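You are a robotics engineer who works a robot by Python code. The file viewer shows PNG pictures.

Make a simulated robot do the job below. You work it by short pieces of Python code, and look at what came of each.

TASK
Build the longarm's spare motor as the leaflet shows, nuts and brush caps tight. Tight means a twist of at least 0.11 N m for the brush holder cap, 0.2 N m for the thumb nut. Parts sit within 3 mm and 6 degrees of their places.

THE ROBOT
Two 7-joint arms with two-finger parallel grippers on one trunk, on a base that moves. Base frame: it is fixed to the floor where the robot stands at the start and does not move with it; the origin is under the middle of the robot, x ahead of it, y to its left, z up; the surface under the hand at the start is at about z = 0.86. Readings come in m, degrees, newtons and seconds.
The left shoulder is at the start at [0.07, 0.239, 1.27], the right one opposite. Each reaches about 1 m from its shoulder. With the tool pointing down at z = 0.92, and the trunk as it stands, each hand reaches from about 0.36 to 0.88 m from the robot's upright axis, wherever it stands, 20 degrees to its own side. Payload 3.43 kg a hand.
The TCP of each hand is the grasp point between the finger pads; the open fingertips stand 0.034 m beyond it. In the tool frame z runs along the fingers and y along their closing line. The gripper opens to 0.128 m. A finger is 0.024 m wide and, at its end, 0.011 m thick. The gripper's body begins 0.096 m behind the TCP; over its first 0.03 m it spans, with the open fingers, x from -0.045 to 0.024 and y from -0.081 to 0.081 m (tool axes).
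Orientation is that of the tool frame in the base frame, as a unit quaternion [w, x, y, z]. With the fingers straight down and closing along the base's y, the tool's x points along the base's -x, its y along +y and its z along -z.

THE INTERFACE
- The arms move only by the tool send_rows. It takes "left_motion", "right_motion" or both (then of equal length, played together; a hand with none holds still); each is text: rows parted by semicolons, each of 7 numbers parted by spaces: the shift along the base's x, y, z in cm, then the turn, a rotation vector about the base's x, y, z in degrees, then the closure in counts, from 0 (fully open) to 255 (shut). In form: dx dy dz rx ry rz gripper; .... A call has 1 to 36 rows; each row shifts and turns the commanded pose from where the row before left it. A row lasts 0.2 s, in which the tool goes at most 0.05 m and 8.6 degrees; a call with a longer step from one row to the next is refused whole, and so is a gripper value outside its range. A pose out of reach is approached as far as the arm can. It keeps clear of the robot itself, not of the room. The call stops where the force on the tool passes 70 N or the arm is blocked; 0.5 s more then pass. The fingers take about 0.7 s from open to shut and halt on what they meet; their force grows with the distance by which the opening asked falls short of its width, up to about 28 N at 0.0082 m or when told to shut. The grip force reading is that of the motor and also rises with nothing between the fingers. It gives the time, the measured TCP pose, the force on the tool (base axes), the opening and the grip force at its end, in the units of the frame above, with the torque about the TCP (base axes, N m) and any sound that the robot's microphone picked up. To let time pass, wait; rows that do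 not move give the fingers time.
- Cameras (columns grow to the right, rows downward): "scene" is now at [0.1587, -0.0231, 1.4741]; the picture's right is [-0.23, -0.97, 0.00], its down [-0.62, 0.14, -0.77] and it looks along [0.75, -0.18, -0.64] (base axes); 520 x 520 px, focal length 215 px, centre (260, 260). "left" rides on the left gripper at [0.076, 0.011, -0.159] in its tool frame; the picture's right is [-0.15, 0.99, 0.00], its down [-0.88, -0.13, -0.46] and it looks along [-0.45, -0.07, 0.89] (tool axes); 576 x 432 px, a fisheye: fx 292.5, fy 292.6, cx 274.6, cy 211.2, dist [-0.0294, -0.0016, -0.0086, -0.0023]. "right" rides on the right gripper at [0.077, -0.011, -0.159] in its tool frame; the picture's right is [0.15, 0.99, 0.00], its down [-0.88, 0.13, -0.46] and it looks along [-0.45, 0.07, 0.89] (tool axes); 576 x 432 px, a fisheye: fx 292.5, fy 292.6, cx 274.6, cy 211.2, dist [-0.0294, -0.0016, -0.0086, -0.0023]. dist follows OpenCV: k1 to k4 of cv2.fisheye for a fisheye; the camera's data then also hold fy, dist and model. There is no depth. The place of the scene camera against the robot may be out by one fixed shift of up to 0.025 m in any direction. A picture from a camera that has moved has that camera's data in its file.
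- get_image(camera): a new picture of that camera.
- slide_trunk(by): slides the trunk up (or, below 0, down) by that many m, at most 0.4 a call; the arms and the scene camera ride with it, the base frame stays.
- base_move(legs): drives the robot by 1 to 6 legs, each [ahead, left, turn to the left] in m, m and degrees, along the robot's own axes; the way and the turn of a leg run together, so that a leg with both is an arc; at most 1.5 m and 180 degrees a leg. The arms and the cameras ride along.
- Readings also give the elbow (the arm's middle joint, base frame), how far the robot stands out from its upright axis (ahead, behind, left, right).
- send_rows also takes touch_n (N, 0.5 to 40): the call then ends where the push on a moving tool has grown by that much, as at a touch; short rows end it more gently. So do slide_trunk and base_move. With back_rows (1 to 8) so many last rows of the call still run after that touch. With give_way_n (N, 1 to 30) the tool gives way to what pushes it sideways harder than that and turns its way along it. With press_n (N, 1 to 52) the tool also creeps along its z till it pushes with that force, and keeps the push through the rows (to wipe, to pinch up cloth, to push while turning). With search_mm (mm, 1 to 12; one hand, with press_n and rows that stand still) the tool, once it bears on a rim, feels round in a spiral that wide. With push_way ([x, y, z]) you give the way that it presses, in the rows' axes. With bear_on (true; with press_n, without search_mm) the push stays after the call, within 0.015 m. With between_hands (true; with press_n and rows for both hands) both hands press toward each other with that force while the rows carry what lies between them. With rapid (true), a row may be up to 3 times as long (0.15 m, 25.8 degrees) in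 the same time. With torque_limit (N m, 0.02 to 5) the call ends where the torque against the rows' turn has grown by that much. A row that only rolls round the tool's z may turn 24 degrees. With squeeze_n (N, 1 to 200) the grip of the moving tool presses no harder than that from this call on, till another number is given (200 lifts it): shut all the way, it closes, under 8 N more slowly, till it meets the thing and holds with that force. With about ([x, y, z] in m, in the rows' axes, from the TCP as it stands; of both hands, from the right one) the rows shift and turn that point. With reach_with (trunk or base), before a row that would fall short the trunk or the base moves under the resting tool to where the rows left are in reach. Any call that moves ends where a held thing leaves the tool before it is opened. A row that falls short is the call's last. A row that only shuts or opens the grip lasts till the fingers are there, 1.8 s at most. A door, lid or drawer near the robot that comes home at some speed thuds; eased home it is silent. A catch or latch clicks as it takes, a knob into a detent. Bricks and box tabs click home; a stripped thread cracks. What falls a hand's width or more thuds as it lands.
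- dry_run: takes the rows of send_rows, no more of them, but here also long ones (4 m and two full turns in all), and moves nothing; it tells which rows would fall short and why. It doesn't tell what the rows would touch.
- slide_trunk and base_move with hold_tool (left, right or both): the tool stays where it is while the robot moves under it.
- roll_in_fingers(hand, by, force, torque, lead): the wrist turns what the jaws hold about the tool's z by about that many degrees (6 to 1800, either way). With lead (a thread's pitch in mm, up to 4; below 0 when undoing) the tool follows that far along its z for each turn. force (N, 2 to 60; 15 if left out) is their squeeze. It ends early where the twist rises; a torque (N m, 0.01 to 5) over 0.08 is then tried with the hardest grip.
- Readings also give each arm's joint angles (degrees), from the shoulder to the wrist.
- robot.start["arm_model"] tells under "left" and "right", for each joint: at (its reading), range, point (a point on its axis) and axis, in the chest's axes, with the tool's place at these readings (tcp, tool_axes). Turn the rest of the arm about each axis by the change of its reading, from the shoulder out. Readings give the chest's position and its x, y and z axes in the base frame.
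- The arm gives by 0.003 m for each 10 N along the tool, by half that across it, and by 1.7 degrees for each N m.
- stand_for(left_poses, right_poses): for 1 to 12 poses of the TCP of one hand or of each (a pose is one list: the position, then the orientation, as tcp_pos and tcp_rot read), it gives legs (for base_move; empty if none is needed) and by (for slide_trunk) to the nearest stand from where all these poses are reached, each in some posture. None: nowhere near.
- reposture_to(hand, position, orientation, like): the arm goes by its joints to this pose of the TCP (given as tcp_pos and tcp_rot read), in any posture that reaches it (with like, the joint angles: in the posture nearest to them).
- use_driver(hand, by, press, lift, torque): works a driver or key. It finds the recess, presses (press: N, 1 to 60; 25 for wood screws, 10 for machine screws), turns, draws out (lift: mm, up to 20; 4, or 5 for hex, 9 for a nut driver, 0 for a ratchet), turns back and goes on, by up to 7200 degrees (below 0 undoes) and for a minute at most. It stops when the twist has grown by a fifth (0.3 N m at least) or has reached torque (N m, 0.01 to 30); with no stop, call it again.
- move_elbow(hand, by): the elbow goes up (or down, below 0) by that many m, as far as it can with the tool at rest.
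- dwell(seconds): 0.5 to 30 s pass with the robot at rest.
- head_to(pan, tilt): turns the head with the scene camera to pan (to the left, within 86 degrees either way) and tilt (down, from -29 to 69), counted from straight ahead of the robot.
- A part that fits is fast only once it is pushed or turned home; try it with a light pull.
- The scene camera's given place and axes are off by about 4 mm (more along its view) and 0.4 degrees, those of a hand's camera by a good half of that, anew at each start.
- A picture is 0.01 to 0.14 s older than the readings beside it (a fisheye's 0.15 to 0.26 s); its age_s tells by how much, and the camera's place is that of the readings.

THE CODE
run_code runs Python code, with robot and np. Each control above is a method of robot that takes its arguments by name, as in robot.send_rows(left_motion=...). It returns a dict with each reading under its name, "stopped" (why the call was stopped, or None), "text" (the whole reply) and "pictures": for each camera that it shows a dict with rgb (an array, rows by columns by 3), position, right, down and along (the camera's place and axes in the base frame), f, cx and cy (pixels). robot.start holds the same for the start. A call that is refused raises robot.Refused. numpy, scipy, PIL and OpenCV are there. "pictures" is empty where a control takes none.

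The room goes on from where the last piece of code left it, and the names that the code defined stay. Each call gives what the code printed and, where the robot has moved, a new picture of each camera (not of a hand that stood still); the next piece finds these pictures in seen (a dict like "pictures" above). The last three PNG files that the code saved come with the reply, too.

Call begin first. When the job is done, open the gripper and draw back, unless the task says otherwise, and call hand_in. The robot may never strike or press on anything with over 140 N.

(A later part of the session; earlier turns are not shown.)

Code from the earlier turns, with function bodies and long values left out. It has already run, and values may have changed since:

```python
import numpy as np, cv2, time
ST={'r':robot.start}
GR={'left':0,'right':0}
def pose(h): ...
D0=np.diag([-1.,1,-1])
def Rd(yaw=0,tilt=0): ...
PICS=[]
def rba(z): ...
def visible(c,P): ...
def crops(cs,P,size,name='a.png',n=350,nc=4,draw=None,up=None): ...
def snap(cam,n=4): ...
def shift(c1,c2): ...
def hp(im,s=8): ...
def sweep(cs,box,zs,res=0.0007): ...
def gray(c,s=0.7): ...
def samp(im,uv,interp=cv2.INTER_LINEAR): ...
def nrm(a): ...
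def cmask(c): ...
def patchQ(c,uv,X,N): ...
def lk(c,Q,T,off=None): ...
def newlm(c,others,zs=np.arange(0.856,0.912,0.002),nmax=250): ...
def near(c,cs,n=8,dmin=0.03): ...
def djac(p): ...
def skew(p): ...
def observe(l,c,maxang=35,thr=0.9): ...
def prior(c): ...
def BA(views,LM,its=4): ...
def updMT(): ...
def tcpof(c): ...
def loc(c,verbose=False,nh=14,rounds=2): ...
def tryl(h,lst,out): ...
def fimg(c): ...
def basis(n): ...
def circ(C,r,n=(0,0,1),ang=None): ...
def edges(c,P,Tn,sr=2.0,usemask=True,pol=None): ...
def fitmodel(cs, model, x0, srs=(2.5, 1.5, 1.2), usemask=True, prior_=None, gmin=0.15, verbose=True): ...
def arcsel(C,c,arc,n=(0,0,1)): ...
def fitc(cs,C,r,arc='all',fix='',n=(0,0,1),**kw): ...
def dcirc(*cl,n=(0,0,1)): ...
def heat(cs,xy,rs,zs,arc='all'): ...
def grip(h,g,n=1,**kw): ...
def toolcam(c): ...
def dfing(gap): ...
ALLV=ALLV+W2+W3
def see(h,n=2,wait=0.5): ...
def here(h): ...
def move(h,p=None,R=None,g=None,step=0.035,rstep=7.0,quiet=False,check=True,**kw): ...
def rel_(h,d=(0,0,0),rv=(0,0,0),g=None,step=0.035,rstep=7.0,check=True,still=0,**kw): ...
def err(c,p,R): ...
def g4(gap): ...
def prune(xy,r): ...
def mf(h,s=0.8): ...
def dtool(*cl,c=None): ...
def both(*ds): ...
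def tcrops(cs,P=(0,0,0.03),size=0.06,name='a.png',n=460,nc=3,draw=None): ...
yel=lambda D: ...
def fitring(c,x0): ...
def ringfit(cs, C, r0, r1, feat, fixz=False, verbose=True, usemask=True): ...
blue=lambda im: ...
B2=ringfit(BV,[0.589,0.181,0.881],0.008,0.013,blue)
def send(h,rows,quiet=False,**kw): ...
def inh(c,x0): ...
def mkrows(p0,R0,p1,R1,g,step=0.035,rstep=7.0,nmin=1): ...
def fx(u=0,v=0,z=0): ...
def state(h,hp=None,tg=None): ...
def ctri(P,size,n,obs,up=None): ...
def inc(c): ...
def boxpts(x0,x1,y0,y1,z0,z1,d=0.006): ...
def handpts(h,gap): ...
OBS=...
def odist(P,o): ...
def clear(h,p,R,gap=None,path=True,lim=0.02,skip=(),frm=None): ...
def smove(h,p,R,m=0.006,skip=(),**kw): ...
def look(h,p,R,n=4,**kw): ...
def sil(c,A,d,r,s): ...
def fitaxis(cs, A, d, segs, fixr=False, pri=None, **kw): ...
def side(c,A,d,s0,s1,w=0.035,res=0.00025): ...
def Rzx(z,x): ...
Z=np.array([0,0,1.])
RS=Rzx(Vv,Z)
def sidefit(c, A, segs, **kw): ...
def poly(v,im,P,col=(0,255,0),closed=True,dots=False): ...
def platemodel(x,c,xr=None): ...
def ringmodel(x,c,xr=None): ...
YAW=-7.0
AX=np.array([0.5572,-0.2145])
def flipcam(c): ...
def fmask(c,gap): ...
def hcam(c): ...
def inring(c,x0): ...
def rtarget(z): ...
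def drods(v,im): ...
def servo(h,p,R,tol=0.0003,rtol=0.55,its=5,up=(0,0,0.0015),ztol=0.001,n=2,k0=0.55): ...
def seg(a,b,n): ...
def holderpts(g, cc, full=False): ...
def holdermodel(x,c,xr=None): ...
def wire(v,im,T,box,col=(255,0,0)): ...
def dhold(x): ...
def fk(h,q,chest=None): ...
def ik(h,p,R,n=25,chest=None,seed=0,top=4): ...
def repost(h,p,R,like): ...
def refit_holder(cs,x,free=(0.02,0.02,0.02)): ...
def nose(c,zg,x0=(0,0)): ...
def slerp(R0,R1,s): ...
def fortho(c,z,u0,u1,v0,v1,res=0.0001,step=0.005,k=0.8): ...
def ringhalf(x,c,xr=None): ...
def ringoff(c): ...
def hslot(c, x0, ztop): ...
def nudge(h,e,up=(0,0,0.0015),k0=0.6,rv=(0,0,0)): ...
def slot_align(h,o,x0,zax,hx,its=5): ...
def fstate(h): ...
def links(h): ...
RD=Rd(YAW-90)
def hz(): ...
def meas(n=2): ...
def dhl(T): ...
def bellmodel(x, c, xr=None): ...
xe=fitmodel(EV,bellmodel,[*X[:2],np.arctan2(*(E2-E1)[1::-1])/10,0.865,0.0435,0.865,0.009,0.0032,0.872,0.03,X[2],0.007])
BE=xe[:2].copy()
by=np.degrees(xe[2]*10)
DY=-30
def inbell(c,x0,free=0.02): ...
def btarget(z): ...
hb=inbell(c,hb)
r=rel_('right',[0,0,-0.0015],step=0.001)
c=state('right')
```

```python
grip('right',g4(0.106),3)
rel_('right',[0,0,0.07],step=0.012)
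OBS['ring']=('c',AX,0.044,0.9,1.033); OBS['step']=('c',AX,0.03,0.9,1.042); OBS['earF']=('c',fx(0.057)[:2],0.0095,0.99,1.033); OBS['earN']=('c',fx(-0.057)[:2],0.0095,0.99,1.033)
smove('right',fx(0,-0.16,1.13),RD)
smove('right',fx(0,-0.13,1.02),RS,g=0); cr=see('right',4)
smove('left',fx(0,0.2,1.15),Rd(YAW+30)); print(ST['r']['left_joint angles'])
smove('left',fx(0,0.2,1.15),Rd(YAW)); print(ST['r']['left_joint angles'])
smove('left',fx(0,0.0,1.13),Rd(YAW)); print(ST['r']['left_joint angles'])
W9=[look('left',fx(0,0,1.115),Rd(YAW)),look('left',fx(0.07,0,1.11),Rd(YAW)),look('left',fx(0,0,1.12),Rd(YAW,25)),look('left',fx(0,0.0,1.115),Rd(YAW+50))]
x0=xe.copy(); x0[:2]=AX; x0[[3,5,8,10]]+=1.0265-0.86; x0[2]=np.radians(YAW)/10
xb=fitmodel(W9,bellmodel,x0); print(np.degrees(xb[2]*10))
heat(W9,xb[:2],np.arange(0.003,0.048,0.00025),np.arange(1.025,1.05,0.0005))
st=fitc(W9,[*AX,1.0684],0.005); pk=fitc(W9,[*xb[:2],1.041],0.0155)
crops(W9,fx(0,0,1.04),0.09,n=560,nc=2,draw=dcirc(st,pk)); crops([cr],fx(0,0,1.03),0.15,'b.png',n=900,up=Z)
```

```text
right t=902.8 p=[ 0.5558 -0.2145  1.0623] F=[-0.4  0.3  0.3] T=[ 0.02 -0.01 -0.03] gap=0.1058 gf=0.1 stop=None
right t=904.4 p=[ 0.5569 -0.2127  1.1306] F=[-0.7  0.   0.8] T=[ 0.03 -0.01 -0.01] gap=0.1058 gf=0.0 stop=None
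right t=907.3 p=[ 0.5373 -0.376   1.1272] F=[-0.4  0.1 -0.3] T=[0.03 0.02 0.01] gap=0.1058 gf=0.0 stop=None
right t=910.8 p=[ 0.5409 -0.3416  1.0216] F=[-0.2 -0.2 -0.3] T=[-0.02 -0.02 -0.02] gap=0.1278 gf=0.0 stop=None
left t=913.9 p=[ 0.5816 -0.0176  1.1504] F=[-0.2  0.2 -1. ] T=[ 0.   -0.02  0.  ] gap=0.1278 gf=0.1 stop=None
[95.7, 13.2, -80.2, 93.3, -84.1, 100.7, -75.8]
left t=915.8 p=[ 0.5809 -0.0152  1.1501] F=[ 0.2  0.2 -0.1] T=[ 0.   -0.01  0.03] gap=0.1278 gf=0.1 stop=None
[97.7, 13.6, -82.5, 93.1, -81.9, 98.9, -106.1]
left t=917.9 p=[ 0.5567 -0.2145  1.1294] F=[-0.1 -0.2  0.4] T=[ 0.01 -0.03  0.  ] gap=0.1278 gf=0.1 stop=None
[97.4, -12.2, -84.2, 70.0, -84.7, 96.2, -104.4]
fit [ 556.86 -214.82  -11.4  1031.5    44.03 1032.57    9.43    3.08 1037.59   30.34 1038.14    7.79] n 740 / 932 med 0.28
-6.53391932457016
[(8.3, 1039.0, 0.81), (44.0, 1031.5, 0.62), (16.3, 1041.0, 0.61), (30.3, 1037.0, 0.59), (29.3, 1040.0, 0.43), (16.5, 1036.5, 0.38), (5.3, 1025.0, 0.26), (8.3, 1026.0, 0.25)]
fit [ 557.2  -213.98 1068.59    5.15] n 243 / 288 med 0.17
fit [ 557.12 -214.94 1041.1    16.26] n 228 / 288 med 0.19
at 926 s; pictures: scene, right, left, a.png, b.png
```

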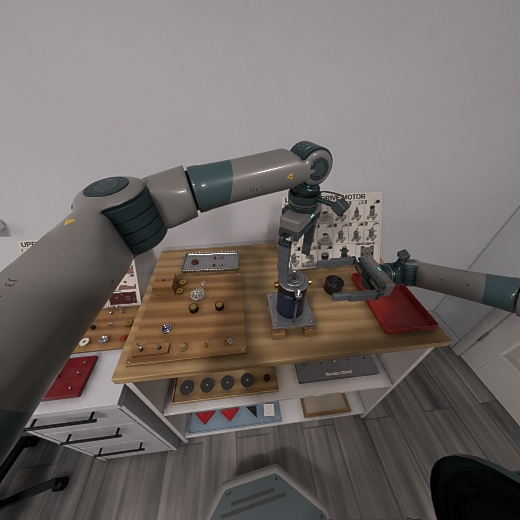

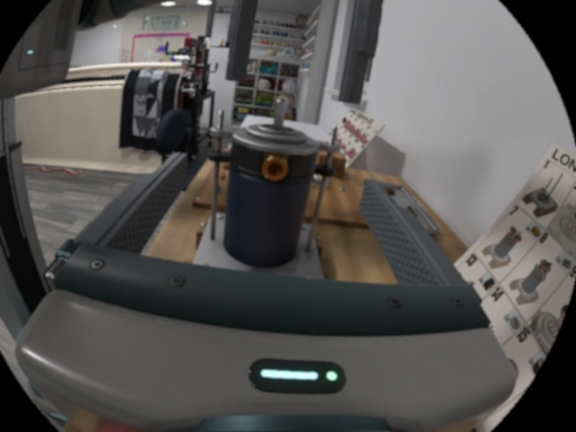

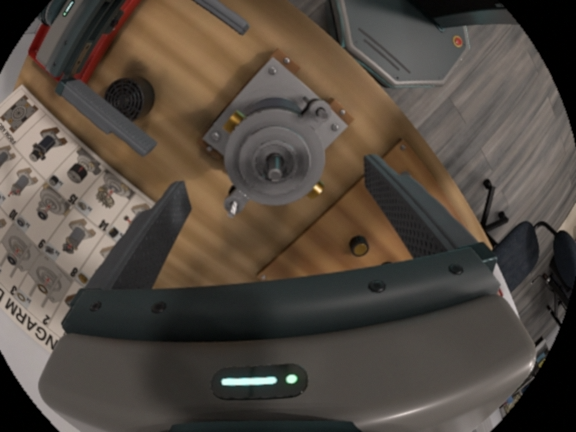

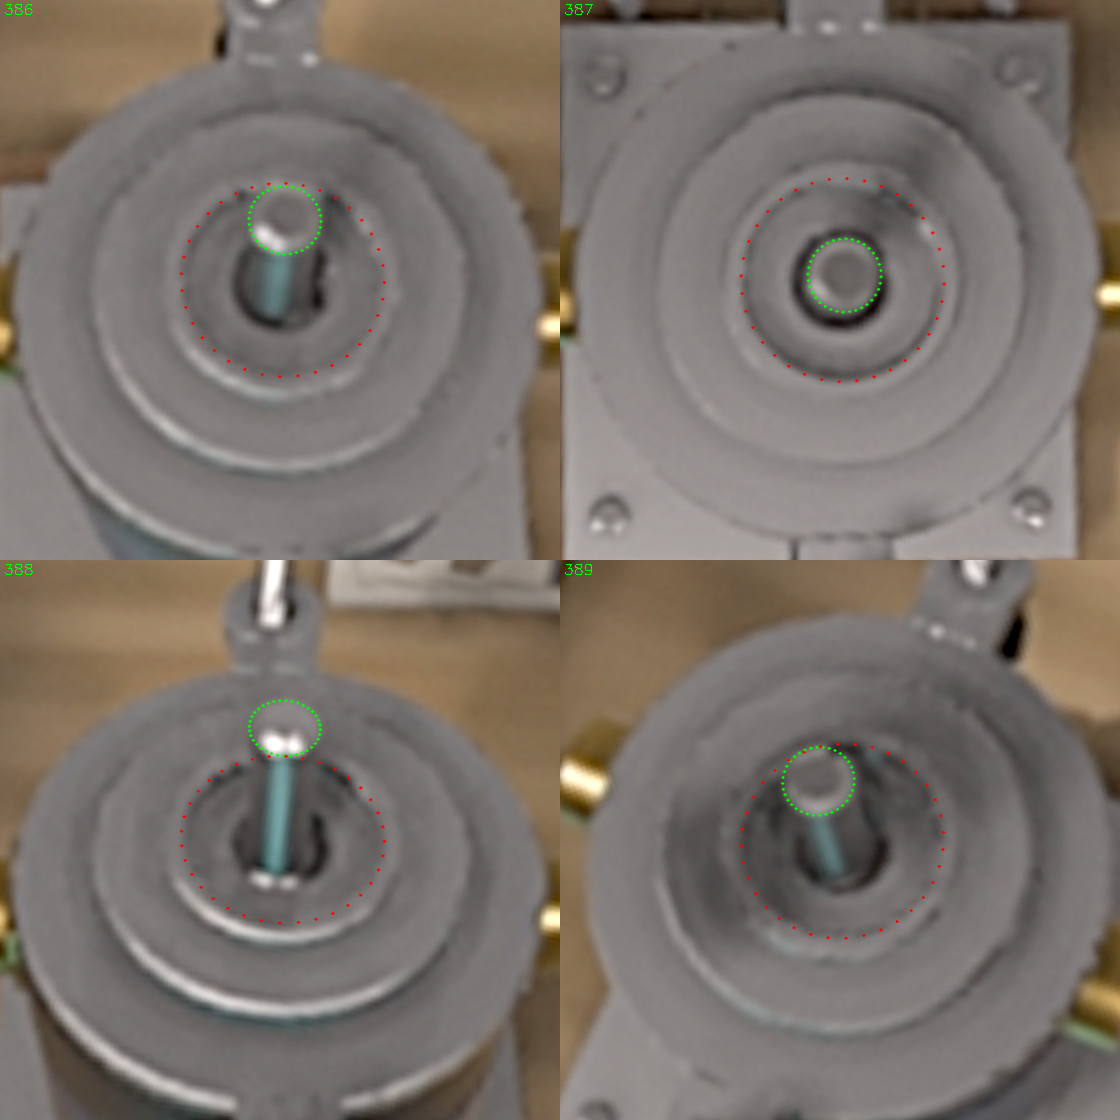

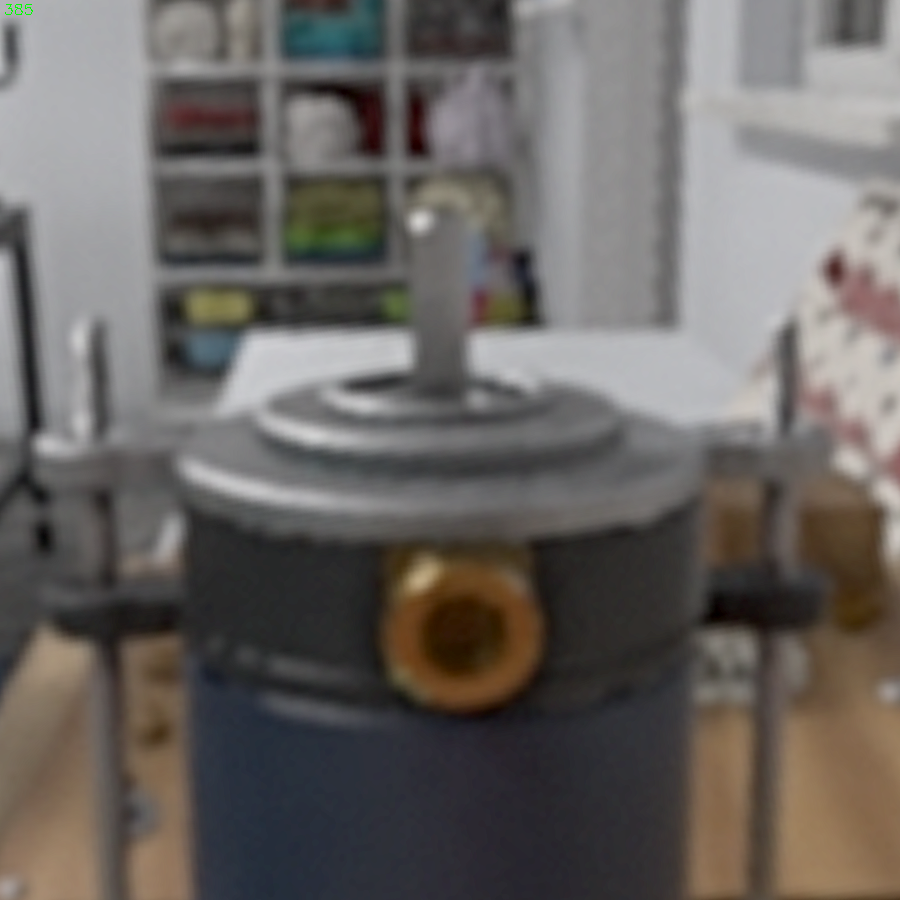

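```python
smove('left',fx(0,0.15,1.13),Rd(YAW+20))
smove('left',[*B2[:2],1.0],Rd(YAW),g=g4(0.042)); print(ST['r']['left_joint angles'])
smove('left',[*B2[:2],0.925],Rd(YAW))
c=servo('left',[*B2[:2],0.918],Rd(YAW),tol=0.0005,its=2); B2n=ringfit([c],B2,0.008,0.013,blue,fixz=True,usemask=False)
move('left',[*B2n[:2],0.9077],Rd(YAW),step=0.004,touch_n=4)
r=grip('left',255,3,squeeze_n=12)
c=state('left'); zg=(tcpof(c)[0][2]+pose('left')[0][2])/2; print(zg)
hb=inh(c,[0,0,zg-0.880]); cs=[c]
rel_('left',[0,0,0.005],step=0.003); c=snap('left',1); hb=inh(c,hb); cs.append(c)
send('left',[[0,0,1.5,0,0,0,255],[0,0,-1.5,0,0,0,255]]*3); c=snap('left',2); hb=inh(c,hb); cs.append(c)
tcrops(cs,nc=3,n=400)
```

```text
left t=928.3 p=[ 0.5753 -0.0669  1.1298] F=[ 0.3 -0.1 -0.2] T=[-0.02  0.01 -0.03] gap=0.1278 gf=0.0 stop=None
left t=931.8 p=[0.5879 0.183  0.9988] F=[-0.2 -0.2  0.1] T=[ 0.01 -0.03 -0.03] gap=0.0768 gf=0.0 stop=None
[84.0, 38.6, -86.7, 105.9, -94.7, 90.9, -119.6]
left t=933.3 p=[0.5865 0.1811 0.9271] F=[ 0.5 -0.2  0.1] T=[0.02 0.   0.02] gap=0.0528 gf=0.1 stop=None
  servo 390 37 [ 0.99  0.29 -8.61] [-0.01 -0.07  0.38]
  servo 391 34 [0.44 0.46 0.42] [0.31 0.16 0.28]
  servo 392 28 [-0.63 -0.79  0.18] [0.11 0.08 0.04]
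ring [588.16 182.02 879.92] 0.11
left t=938.1 p=[0.5871 0.1812 0.9079] F=[-0.9  0.1  0.7] T=[0.02 0.   0.  ] gap=0.0425 gf=0.0 stop=None
left t=939.6 p=[0.5869 0.1814 0.9075] F=[ 0.2  0.  -0.2] T=[-0.04  0.    0.  ] gap=0.0293 gf=11.4 stop=None
state 393 p=[587.6  181.62 907.77] rd=[587.  181.5 907.5] F=[ 0.2 -0.1  0.2] T=[0.0, -0.03, -0.01] gap=0.0293
0.9076364677441566
ring [-0.41  0.09 27.64] 0.19
left t=941.2 p=[0.5867 0.1828 0.9128] F=[-0.9  0.5  0.9] T=[ 0.01  0.   -0.01] gap=0.0293 gf=10.9 stop=None
ring [-0.39  0.09 27.64] 0.2
left t=943.0 p=[0.5875 0.1821 0.9133] F=[ 0.3  0.2 -0.4] T=[0. 0. 0.] gap=0.0293 gf=10.9 stop=None
ring [-0.4   0.09 27.64] 0.19
at 943 s; pictures: scene, left, a.png
```

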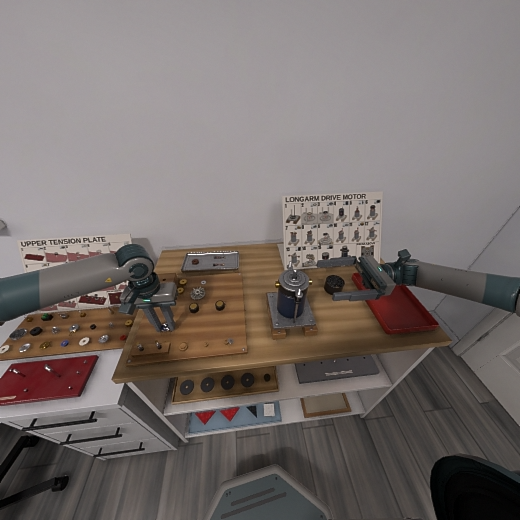

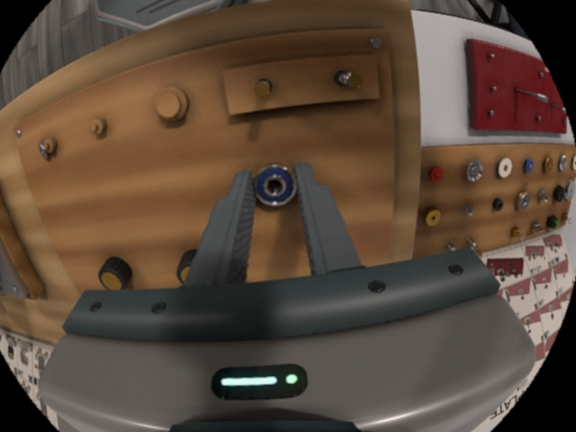

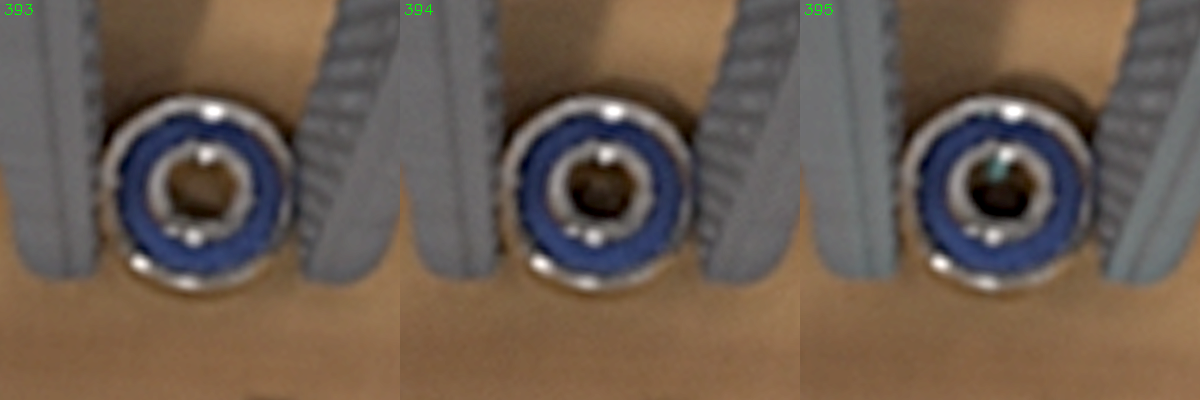

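```python
prune(B2,0.025); SH=np.array([0.5572,-0.2141])
move('left',[0.59,0.10,0.98],Rd(YAW),step=0.01)
move('left',fx(0,0.14,1.0),Rd(YAW),step=0.014); hb=inh(snap('left',1),hb)
move('left',fx(0,0.12,1.118),Rd(YAW),step=0.012); hb=inh(snap('left',1),hb)
move('left',[*SH,1.116],Rd(YAW),step=0.012)
c=see('left',3); hb=inh(c,hb)
tgt=np.r_[SH,1.108]-Rd(YAW)@[*hb[:2],0]
c=servo('left',tgt,Rd(YAW),its=5,tol=0.00025); cr=see('right',3)
crops([c],[*SH,1.07],0.06,n=600,draw=both(dcirc([*SH,1.0686,0.005]),dtool([*hb,0.015],c=c))); crops([cr],[*SH,1.065],0.08,'b.png',n=600,up=Z)
```

```text
left t=946.0 p=[0.5906 0.0986 0.9786] F=[-0.1 -1.  -0.1] T=[ 0.01 -0.04 -0.01] gap=0.0293 gf=10.7 stop=None
left t=949.5 p=[ 0.5736 -0.0756  0.9992] F=[-0.8 -0.3 -1. ] T=[ 0.03 -0.01  0.01] gap=0.0293 gf=11.0 stop=None
ring [-0.45  0.02 27.64] 0.16
left t=952.4 p=[ 0.5713 -0.0958  1.1179] F=[ 0.4  0.3 -0.5] T=[ 0.01 -0.03  0.02] gap=0.0293 gf=10.7 stop=None
ring [-0.42  0.01 27.64] 0.16
left t=955.3 p=[ 0.5583 -0.2132  1.1178] F=[-0.1 -1.  -0.1] T=[-0.01  0.02  0.03] gap=0.0293 gf=10.7 stop=None
ring [-0.39  0.05 27.64] 0.14
  servo 399 337 [-1.1  -0.74 -9.15] [-0.03 -0.05  0.15]
  servo 400 338 [-0.71  0.09 -0.44] [-0.05 -0.02  0.14]
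  servo 401 325 [-0.33 -0.16 -0.49] [-0.04 -0.08  0.13]
  servo 402 327 [-0.31 -0.15 -0.22] [-0.07 -0.05  0.15]
  servo 403 321 [0.45 0.38 0.12] [-0.02 -0.02  0.15]
  servo 404 332 [0.2  0.42 0.79] [-0.06 -0.05  0.15]
at 963 s; pictures: scene, right, left, a.png, b.png
```

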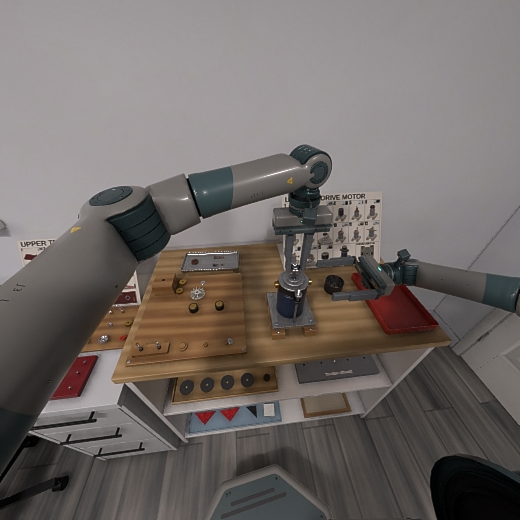

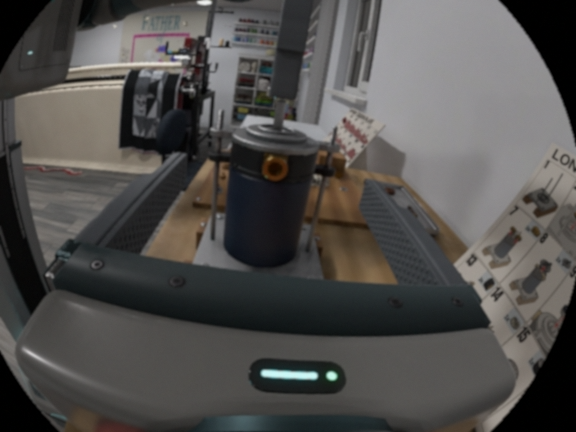

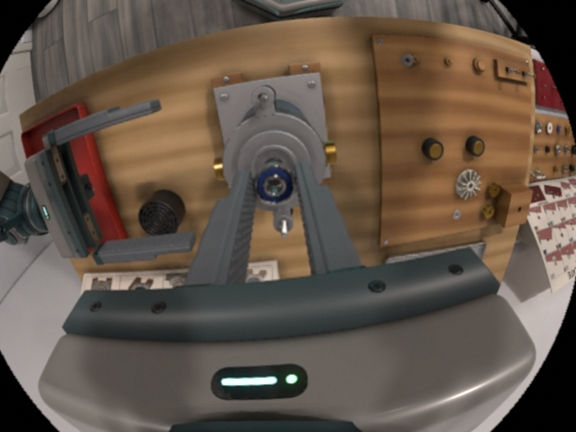

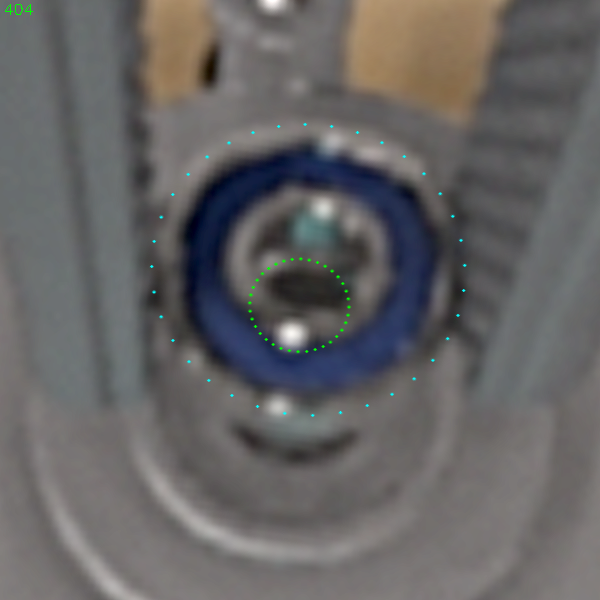

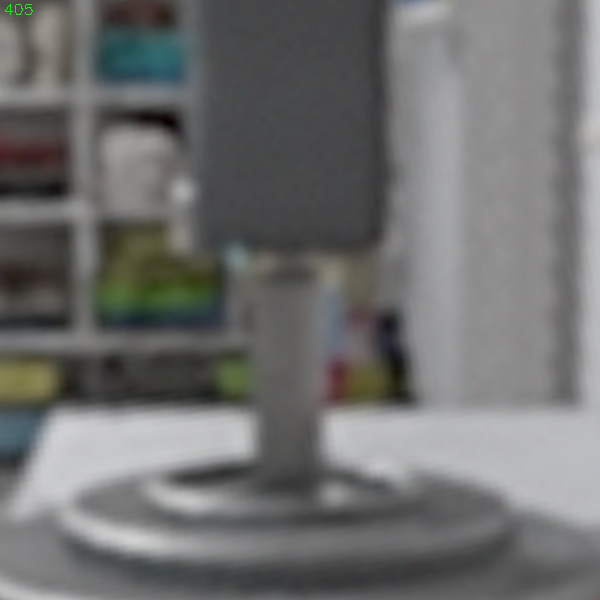

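```python
r=rel_('left',[0.0001,0.0003,-0.012],step=0.001,touch_n=2.5)
c=state('left',hb,np.r_[SH,0]); hb2=inh(c,hb)
tcrops([c],n=500)
```

```text
left t=965.9 p=[ 0.5551 -0.2144  1.0975] F=[-0.8  0.3 -1. ] T=[-0.01 -0.07 -0.04] gap=0.0293 gf=10.9 stop=None
state 406 p=[ 556.81 -213.94 1096.31] rd=[ 555.1 -214.4 1097.5] F=[-0.1 -0.  -0.3] T=[-0.02, -0.01, 0.03] gap=0.0293 part-tgt=[  -0.03    0.18 1068.68]
ring [-0.41  0.06 27.64] 0.12
at 967 s; pictures: scene, right, left, a.png
```

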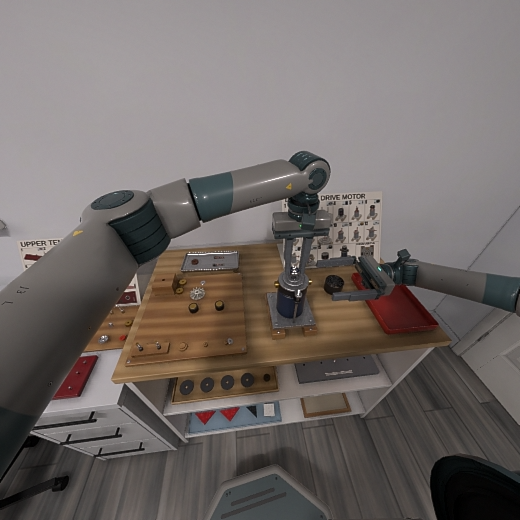

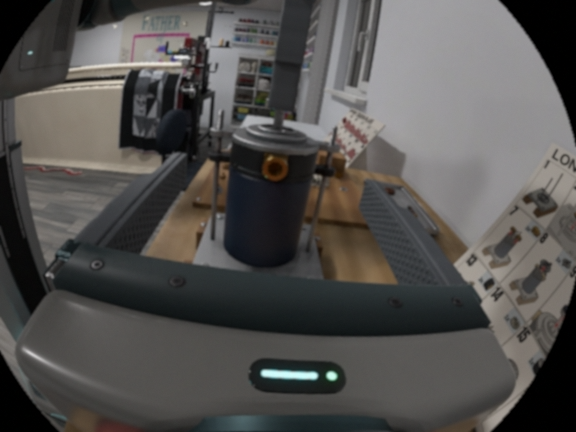

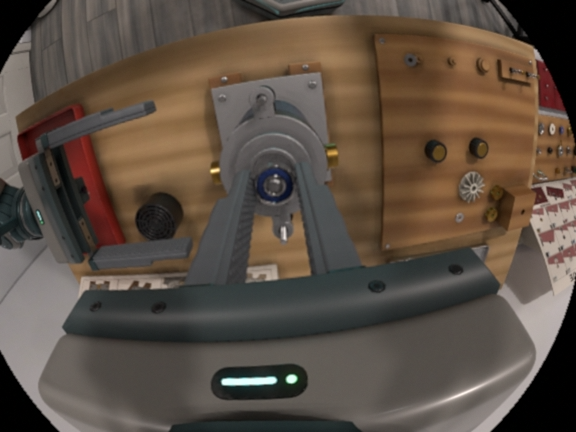

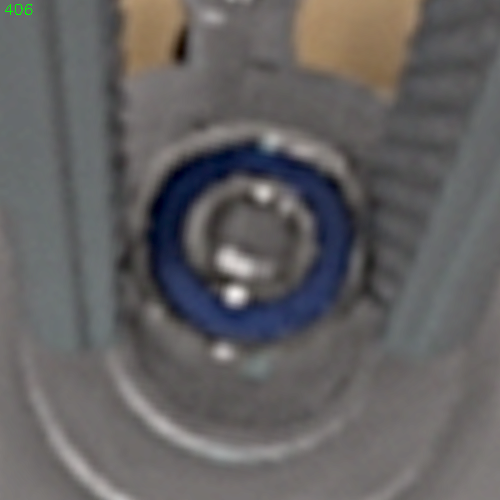

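```python
PK=np.array([0.5570,-0.2148])
r=rel_('left',[0,-0.0006,-0.015],step=0.0015,touch_n=3)
c=state('left',hb,np.r_[PK,0])
r=rel_('left',[0,0,-0.01],step=0.001,touch_n=3)
c=state('left',hb,np.r_[PK,0]); hb2=inh(c,hb)
r=rel_('left',[0,0,-0.001],step=0.001); c=state('left',hb,np.r_[PK,0])
```

```text
left t=969.3 p=[ 0.5564 -0.2165  1.0801] F=[-0.1  0.5 -0.6] T=[ 0.04 -0.01  0.01] gap=0.0293 gf=10.8 stop=None
state 407 p=[ 556.41 -215.58 1080.91] rd=[ 557.3 -215.1 1080.7] F=[ 0.1  0.9 -0.3] T=[-0.04, 0.01, 0.02] gap=0.0293 part-tgt=[  -0.19   -0.74 1053.27]
left t=972.2 p=[ 0.5568 -0.214   1.0747] F=[-0.3 -0.7  0.3] T=[0.03 0.02 0.02] gap=0.0293 gf=10.6 stop=stopped in row 8 (left hand): the force on the tool changed by as much as was asked; the commanded pose now
state 408 p=[ 556.54 -214.76 1075.46] rd=[ 556.4 -213.8 1074.7] F=[0.4 0.  0.4] T=[0.0, -0.03, 0.0] gap=0.0293 part-tgt=[  -0.04    0.06 1047.82]
ring [-0.37  0.04 27.64] 0.35
left t=973.4 p=[ 0.5564 -0.2138  1.0747] F=[-1.   0.1  0.8] T=[0.   0.02 0.01] gap=0.0293 gf=10.9 stop=None
state 409 p=[ 556.63 -214.79 1075.48] rd=[ 556.4 -213.8 1074.7] F=[-0.6 -0.   2.7] T=[0.01, 0.02, -0.01] gap=0.0293 part-tgt=[   0.01    0.02 1047.84]
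at 974 s; pictures: scene, right, left
```

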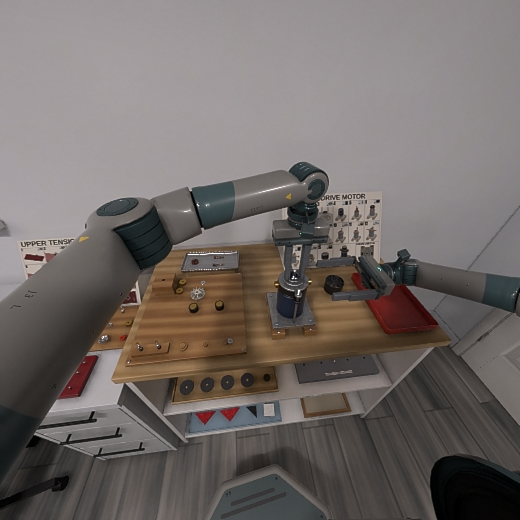

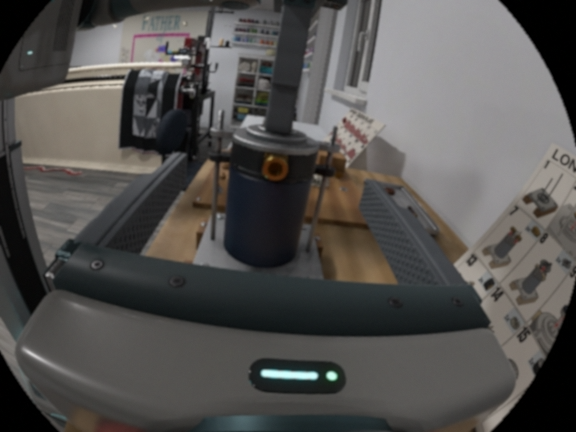

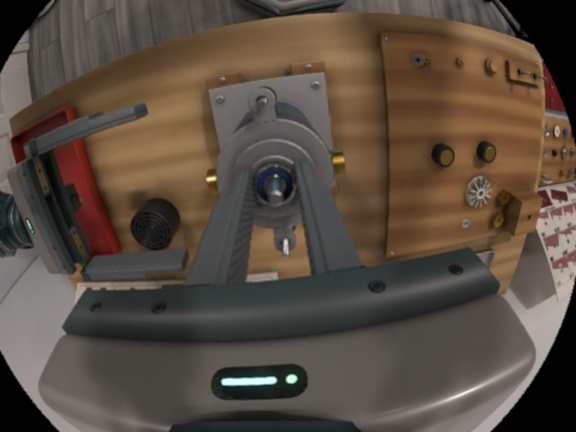

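```python
rel_('left',[0,0,0.001],step=0.001,quiet=True)
grip('left',g4(0.046),3)
rel_('left',[0,0,0.016],step=0.005)
c=see('left',3); print(ringfit([c],[*PK,1.0455],0.008,0.013,blue,usemask=False,fixz=True))
grip('left',g4(0.016),3)
c=servo('left',[*PK,1.087],Rd(YAW),its=2,tol=0.0005)
r=rel_('left',[0,0,-0.012],step=0.001,touch_n=3.0); state('left')
for F in (10,22):
    r=send('left',[[0]*6+[GR['left']]]*10,press_n=F); state('left')
rel_('left',[0,0,0.045],step=0.008)
cr=see('right',4); c=see('left',3)
crops([cr],fx(0,0,1.04),0.10,'b.png',n=800,up=Z); crops([c],fx(0,0,1.04),0.08,'a.png',n=600)
```

```text
left t=975.6 p=[ 0.5572 -0.2138  1.0746] F=[ 0.9  0.1 -0.3] T=[ 0.03 -0.01 -0.01] gap=0.0460 gf=0.0 stop=None
left t=977.0 p=[ 0.5562 -0.215   1.0921] F=[-0.8 -0.2  0.4] T=[ 0.01  0.   -0.04] gap=0.0460 gf=0.1 stop=None
ring [ 557.76 -214.66 1045.5 ] 0.33
[ 0.5578 -0.2147  1.0455]
left t=979.8 p=[ 0.5565 -0.215   1.0916] F=[ 0.7 -0.9  0.3] T=[ 0.03 -0.03 -0.02] gap=0.0160 gf=0.1 stop=None
  servo 411 323 [-0.08  0.46 -4.31] [-0.02  0.08  0.13]
  servo 412 314 [-0.06 -0.51 -0.62] [0.04 0.11 0.16]
  servo 413 317 [ 0.82  0.21 -0.74] [-0.01  0.1   0.15]
left t=985.2 p=[ 0.5563 -0.2149  1.0823] F=[-0.5 -0.2  0.6] T=[ 0.05  0.   -0.01] gap=0.0160 gf=0.1 stop=stopped in row 9 (left hand): the force on the tool changed by as much as was asked; the commanded pose n
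state 414 p=[ 556.66 -215.06 1081.61] rd=[ 556.4 -214.8 1082.3] F=[-0.4  0.1  0.9] T=[-0.01, -0.03, 0.0] gap=0.0160
left t=988.3 p=[ 0.5563 -0.2148  1.0823] F=[ 1.   0.4 10.2] T=[0.06 0.   0.04] gap=0.0160 gf=0.1 stop=None
state 415 p=[ 556.85 -215.27 1081.59] rd=[ 556.3 -214.8 1082.3] F=[ 1.3 -1.  11.3] T=[0.04, 0.0, -0.01] gap=0.0160
left t=991.3 p=[ 0.5563 -0.2148  1.0823] F=[ 1.2 -0.6 21.7] T=[ 0.13  0.05 -0.04] gap=0.0160 gf=0.1 stop=None
state 416 p=[ 556.74 -215.15 1081.6 ] rd=[ 556.3 -214.8 1082.3] F=[ 1.6 -0.6 21.7] T=[0.11, 0.05, -0.07] gap=0.0160
left t=993.8 p=[ 0.557  -0.2151  1.1159] F=[ 0.2  0.4 -0.2] T=[ 0.   -0.04  0.03] gap=0.0160 gf=0.0 stop=None
at 995 s; pictures: scene, right, left, b.png, a.png
```

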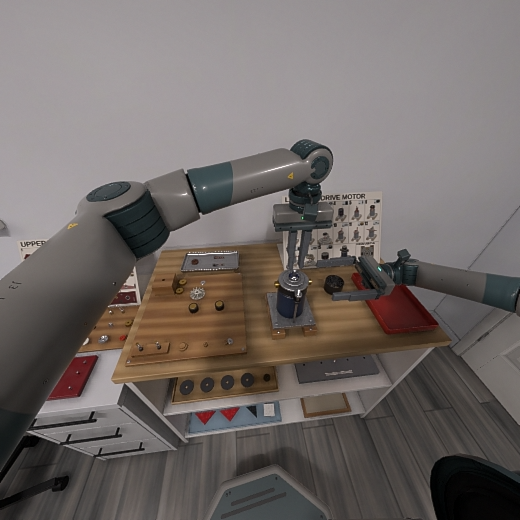

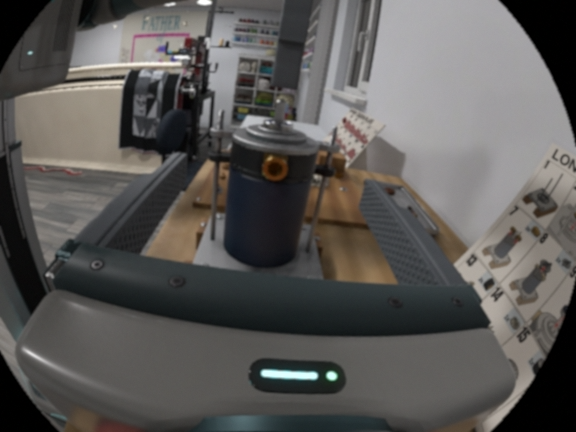

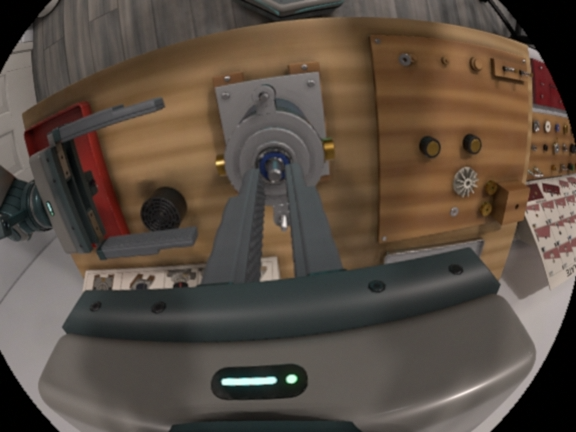

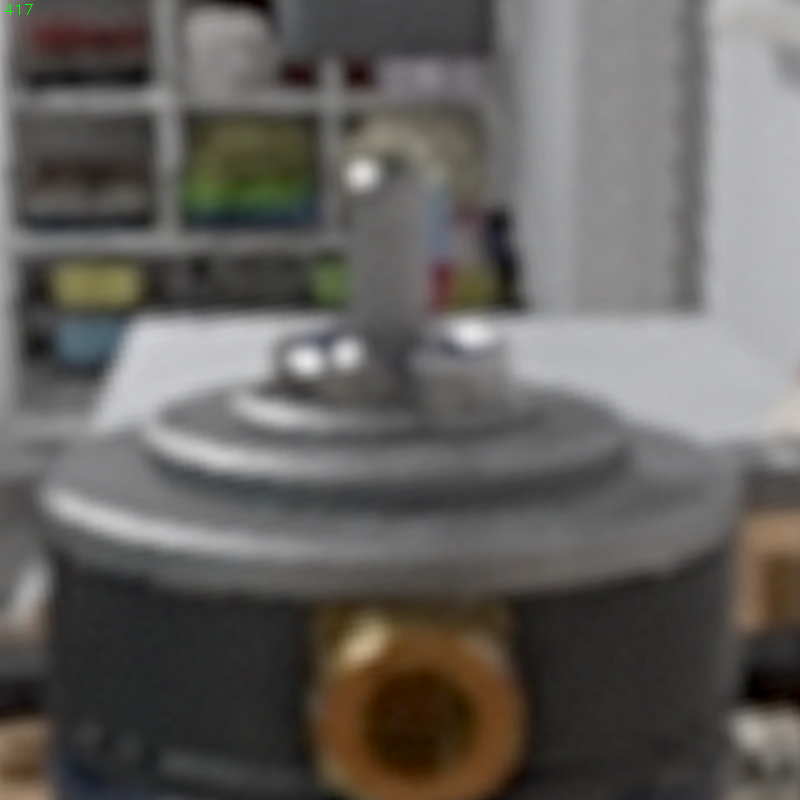

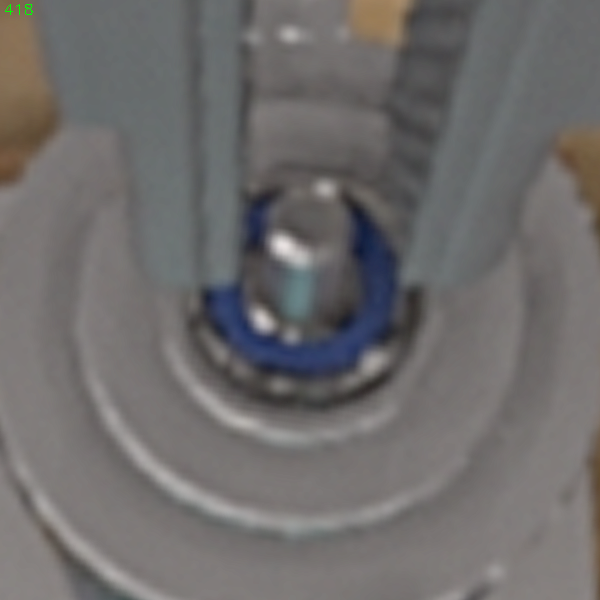

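```python
import inspect
names="Rd Rz Rx Ry Rzx slerp fx g4 pose here send move smove clear rel_ grip nudge servo repost ik fk links dry mf state fstate upd snap see look tryl tcpof err toolcam hcam fmask prune proj ray onz tri ctri fitc fitmodel fitaxis side heat ringfit ringoff hslot seg circ crops tcrops fortho ortho grid dcirc dtool dfing drods both poly wire save tile".split()
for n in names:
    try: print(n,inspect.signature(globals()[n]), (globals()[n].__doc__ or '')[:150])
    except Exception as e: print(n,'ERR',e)
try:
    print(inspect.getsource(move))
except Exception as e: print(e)
print(OBS)
print(pose('left'),pose('right'))
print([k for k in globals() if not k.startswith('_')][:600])
```

```text
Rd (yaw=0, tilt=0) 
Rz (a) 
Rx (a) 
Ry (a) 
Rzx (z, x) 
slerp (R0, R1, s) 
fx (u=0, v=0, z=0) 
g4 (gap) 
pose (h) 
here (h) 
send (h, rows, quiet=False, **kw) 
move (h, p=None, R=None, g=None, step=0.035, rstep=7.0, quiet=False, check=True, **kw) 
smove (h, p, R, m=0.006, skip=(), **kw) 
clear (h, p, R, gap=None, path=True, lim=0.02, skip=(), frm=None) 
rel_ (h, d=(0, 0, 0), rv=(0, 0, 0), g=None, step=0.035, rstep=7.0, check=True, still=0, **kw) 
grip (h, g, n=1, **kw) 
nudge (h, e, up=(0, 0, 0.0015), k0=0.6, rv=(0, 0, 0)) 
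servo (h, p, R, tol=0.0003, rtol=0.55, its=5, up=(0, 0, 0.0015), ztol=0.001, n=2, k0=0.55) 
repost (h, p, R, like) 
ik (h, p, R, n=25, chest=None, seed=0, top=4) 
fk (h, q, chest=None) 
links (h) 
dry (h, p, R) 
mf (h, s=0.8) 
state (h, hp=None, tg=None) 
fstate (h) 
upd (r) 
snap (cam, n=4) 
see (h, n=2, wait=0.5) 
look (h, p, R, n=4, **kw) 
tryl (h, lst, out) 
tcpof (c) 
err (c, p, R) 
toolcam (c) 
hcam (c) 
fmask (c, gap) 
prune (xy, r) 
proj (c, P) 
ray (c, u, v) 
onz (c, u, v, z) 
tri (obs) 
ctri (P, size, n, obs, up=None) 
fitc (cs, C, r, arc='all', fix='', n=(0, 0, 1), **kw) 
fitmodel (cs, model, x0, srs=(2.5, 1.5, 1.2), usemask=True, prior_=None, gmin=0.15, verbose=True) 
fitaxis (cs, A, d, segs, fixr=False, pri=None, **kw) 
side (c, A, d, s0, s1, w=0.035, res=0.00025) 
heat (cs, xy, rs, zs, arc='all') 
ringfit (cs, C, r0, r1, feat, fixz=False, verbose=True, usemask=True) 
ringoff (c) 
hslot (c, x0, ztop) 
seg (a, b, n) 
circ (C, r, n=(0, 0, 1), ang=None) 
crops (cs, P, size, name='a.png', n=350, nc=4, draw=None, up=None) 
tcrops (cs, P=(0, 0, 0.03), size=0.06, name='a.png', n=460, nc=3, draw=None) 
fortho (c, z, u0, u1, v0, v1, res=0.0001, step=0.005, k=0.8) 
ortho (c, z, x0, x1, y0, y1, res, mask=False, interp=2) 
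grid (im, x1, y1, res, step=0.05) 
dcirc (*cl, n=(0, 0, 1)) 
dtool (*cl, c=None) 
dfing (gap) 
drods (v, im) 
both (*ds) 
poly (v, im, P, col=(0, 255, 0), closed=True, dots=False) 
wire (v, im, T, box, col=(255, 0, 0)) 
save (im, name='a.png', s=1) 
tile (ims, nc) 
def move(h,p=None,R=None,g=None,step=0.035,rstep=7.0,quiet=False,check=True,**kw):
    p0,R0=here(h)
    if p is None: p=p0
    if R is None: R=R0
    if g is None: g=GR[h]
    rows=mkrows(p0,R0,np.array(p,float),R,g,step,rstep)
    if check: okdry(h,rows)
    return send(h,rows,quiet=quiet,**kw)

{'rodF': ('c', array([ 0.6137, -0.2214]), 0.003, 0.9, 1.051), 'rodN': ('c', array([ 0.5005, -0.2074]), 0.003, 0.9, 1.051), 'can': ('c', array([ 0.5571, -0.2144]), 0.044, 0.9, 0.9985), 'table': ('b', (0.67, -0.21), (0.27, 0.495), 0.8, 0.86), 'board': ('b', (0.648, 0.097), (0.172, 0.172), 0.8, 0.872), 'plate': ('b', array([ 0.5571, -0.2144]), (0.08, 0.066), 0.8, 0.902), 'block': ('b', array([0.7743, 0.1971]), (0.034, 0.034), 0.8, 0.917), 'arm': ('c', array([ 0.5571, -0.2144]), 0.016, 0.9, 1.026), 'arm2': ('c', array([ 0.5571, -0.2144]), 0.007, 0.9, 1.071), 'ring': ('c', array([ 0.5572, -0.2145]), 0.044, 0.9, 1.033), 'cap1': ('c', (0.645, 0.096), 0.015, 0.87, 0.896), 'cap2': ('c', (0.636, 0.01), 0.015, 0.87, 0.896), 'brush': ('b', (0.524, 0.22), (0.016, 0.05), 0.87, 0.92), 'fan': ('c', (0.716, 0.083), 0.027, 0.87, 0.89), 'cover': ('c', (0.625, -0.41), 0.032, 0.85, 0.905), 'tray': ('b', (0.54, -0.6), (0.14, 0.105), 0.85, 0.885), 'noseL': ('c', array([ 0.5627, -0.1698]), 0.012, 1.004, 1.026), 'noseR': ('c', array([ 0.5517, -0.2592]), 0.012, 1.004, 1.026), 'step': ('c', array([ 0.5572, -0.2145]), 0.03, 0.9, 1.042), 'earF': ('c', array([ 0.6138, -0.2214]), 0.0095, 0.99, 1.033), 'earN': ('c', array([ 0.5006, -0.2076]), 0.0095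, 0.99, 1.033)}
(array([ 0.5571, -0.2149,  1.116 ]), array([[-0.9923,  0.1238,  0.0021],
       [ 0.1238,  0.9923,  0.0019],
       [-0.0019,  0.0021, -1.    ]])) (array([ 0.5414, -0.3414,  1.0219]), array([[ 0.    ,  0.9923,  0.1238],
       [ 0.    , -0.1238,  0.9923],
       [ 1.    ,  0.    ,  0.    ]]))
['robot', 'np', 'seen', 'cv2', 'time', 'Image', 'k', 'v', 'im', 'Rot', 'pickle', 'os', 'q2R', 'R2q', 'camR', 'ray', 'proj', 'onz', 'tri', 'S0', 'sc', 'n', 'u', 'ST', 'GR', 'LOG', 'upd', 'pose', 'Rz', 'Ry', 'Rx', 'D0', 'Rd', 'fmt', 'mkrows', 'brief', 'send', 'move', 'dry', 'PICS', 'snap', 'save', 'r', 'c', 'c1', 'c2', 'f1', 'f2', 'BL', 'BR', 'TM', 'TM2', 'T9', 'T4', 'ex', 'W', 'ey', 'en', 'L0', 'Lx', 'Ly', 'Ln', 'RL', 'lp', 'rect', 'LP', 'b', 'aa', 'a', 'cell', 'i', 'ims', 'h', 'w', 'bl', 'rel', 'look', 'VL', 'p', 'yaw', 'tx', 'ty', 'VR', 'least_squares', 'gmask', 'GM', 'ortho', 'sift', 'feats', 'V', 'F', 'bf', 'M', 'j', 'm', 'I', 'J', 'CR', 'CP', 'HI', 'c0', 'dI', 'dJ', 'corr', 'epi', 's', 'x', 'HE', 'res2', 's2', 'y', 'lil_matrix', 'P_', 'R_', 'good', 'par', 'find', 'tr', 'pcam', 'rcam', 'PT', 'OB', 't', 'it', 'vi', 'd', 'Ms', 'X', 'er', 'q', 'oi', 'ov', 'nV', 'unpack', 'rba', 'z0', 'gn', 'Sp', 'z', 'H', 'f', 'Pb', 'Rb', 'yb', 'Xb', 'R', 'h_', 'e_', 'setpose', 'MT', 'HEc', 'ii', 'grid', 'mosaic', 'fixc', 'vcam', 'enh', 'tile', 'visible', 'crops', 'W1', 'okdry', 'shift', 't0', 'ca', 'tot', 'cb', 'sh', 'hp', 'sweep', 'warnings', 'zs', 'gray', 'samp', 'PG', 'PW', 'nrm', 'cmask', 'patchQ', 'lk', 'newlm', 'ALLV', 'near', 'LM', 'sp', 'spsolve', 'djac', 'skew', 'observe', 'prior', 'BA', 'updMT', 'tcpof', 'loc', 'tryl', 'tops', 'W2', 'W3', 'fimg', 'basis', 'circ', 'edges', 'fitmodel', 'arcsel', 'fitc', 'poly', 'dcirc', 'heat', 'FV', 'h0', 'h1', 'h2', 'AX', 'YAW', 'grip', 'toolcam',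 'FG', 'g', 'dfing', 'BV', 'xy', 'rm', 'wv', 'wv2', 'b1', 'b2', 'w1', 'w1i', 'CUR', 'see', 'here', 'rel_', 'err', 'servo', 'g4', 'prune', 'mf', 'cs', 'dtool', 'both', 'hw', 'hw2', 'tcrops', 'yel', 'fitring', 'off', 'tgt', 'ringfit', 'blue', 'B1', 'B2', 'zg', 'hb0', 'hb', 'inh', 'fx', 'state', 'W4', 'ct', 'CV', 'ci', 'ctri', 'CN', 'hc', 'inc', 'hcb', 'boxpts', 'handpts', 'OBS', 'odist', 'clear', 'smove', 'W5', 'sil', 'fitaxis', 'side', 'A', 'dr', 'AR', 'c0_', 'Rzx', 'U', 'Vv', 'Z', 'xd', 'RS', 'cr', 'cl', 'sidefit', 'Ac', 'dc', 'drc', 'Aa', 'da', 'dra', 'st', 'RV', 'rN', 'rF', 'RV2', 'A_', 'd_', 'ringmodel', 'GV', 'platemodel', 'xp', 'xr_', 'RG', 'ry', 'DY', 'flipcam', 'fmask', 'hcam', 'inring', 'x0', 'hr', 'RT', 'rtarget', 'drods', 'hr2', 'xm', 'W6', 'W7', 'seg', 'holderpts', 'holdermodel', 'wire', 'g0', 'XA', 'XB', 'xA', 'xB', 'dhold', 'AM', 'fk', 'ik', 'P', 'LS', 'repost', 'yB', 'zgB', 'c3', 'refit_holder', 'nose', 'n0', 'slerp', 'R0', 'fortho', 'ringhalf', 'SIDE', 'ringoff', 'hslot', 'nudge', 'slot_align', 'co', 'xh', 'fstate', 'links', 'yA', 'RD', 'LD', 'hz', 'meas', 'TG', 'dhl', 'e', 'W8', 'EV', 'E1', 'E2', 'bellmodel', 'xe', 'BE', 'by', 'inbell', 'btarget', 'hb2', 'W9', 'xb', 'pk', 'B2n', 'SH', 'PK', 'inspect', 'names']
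at 995 s; pictures: none, as the robot has not moved
```

```python
allv=[c for c in ALLV if 'idx' in c] if 'ALLV' in globals() else []
print(len(allv),[c['idx'] for c in allv])
def best(P,cs,k=8):
    o=[c for c in cs if visible(c,np.array(P))]; o.sort(key=lambda c:np.linalg.norm(c['position']-np.array(P))); return o[:k]
al=[c for c in PICS if isinstance(c,dict) and c.get('nloc',0)>15] if isinstance(PICS,list) else [c for c in PICS.values() if c.get('nloc',0)>15]
print(len(al))
crops(best([0.7707,0.0627,0.873],al),np.array([0.7707,0.0627,0.873]),0.05,'a.png')
crops(best([0.499,-0.008,0.876],al),np.array([0.499,-0.006,0.876]),0.05,'b.png')
crops(best([0.763,0.143,0.88],al),np.array([0.763,0.143,0.88]),0.10,'c.png')
```

```text
63 [28, 29, 30, 31, 32, 33, 34, 35, 36, 37, 38, 39, 40, 41, 42, 43, 44, 45, 46, 47, 48, 49, 50, 51, 52, 53, 54, 55, 56, 57, 58, 59, 60, 61, 62, 63, 64, 65, 66, 67, 68, 3, 6, 9, 12, 15, 0, 1, 86, 87, 88, 89, 90, 91, 92, 93, 94, 95, 96, 97, 98, 99, 100]
290
at 995 s; pictures: a.png, b.png, c.png
```

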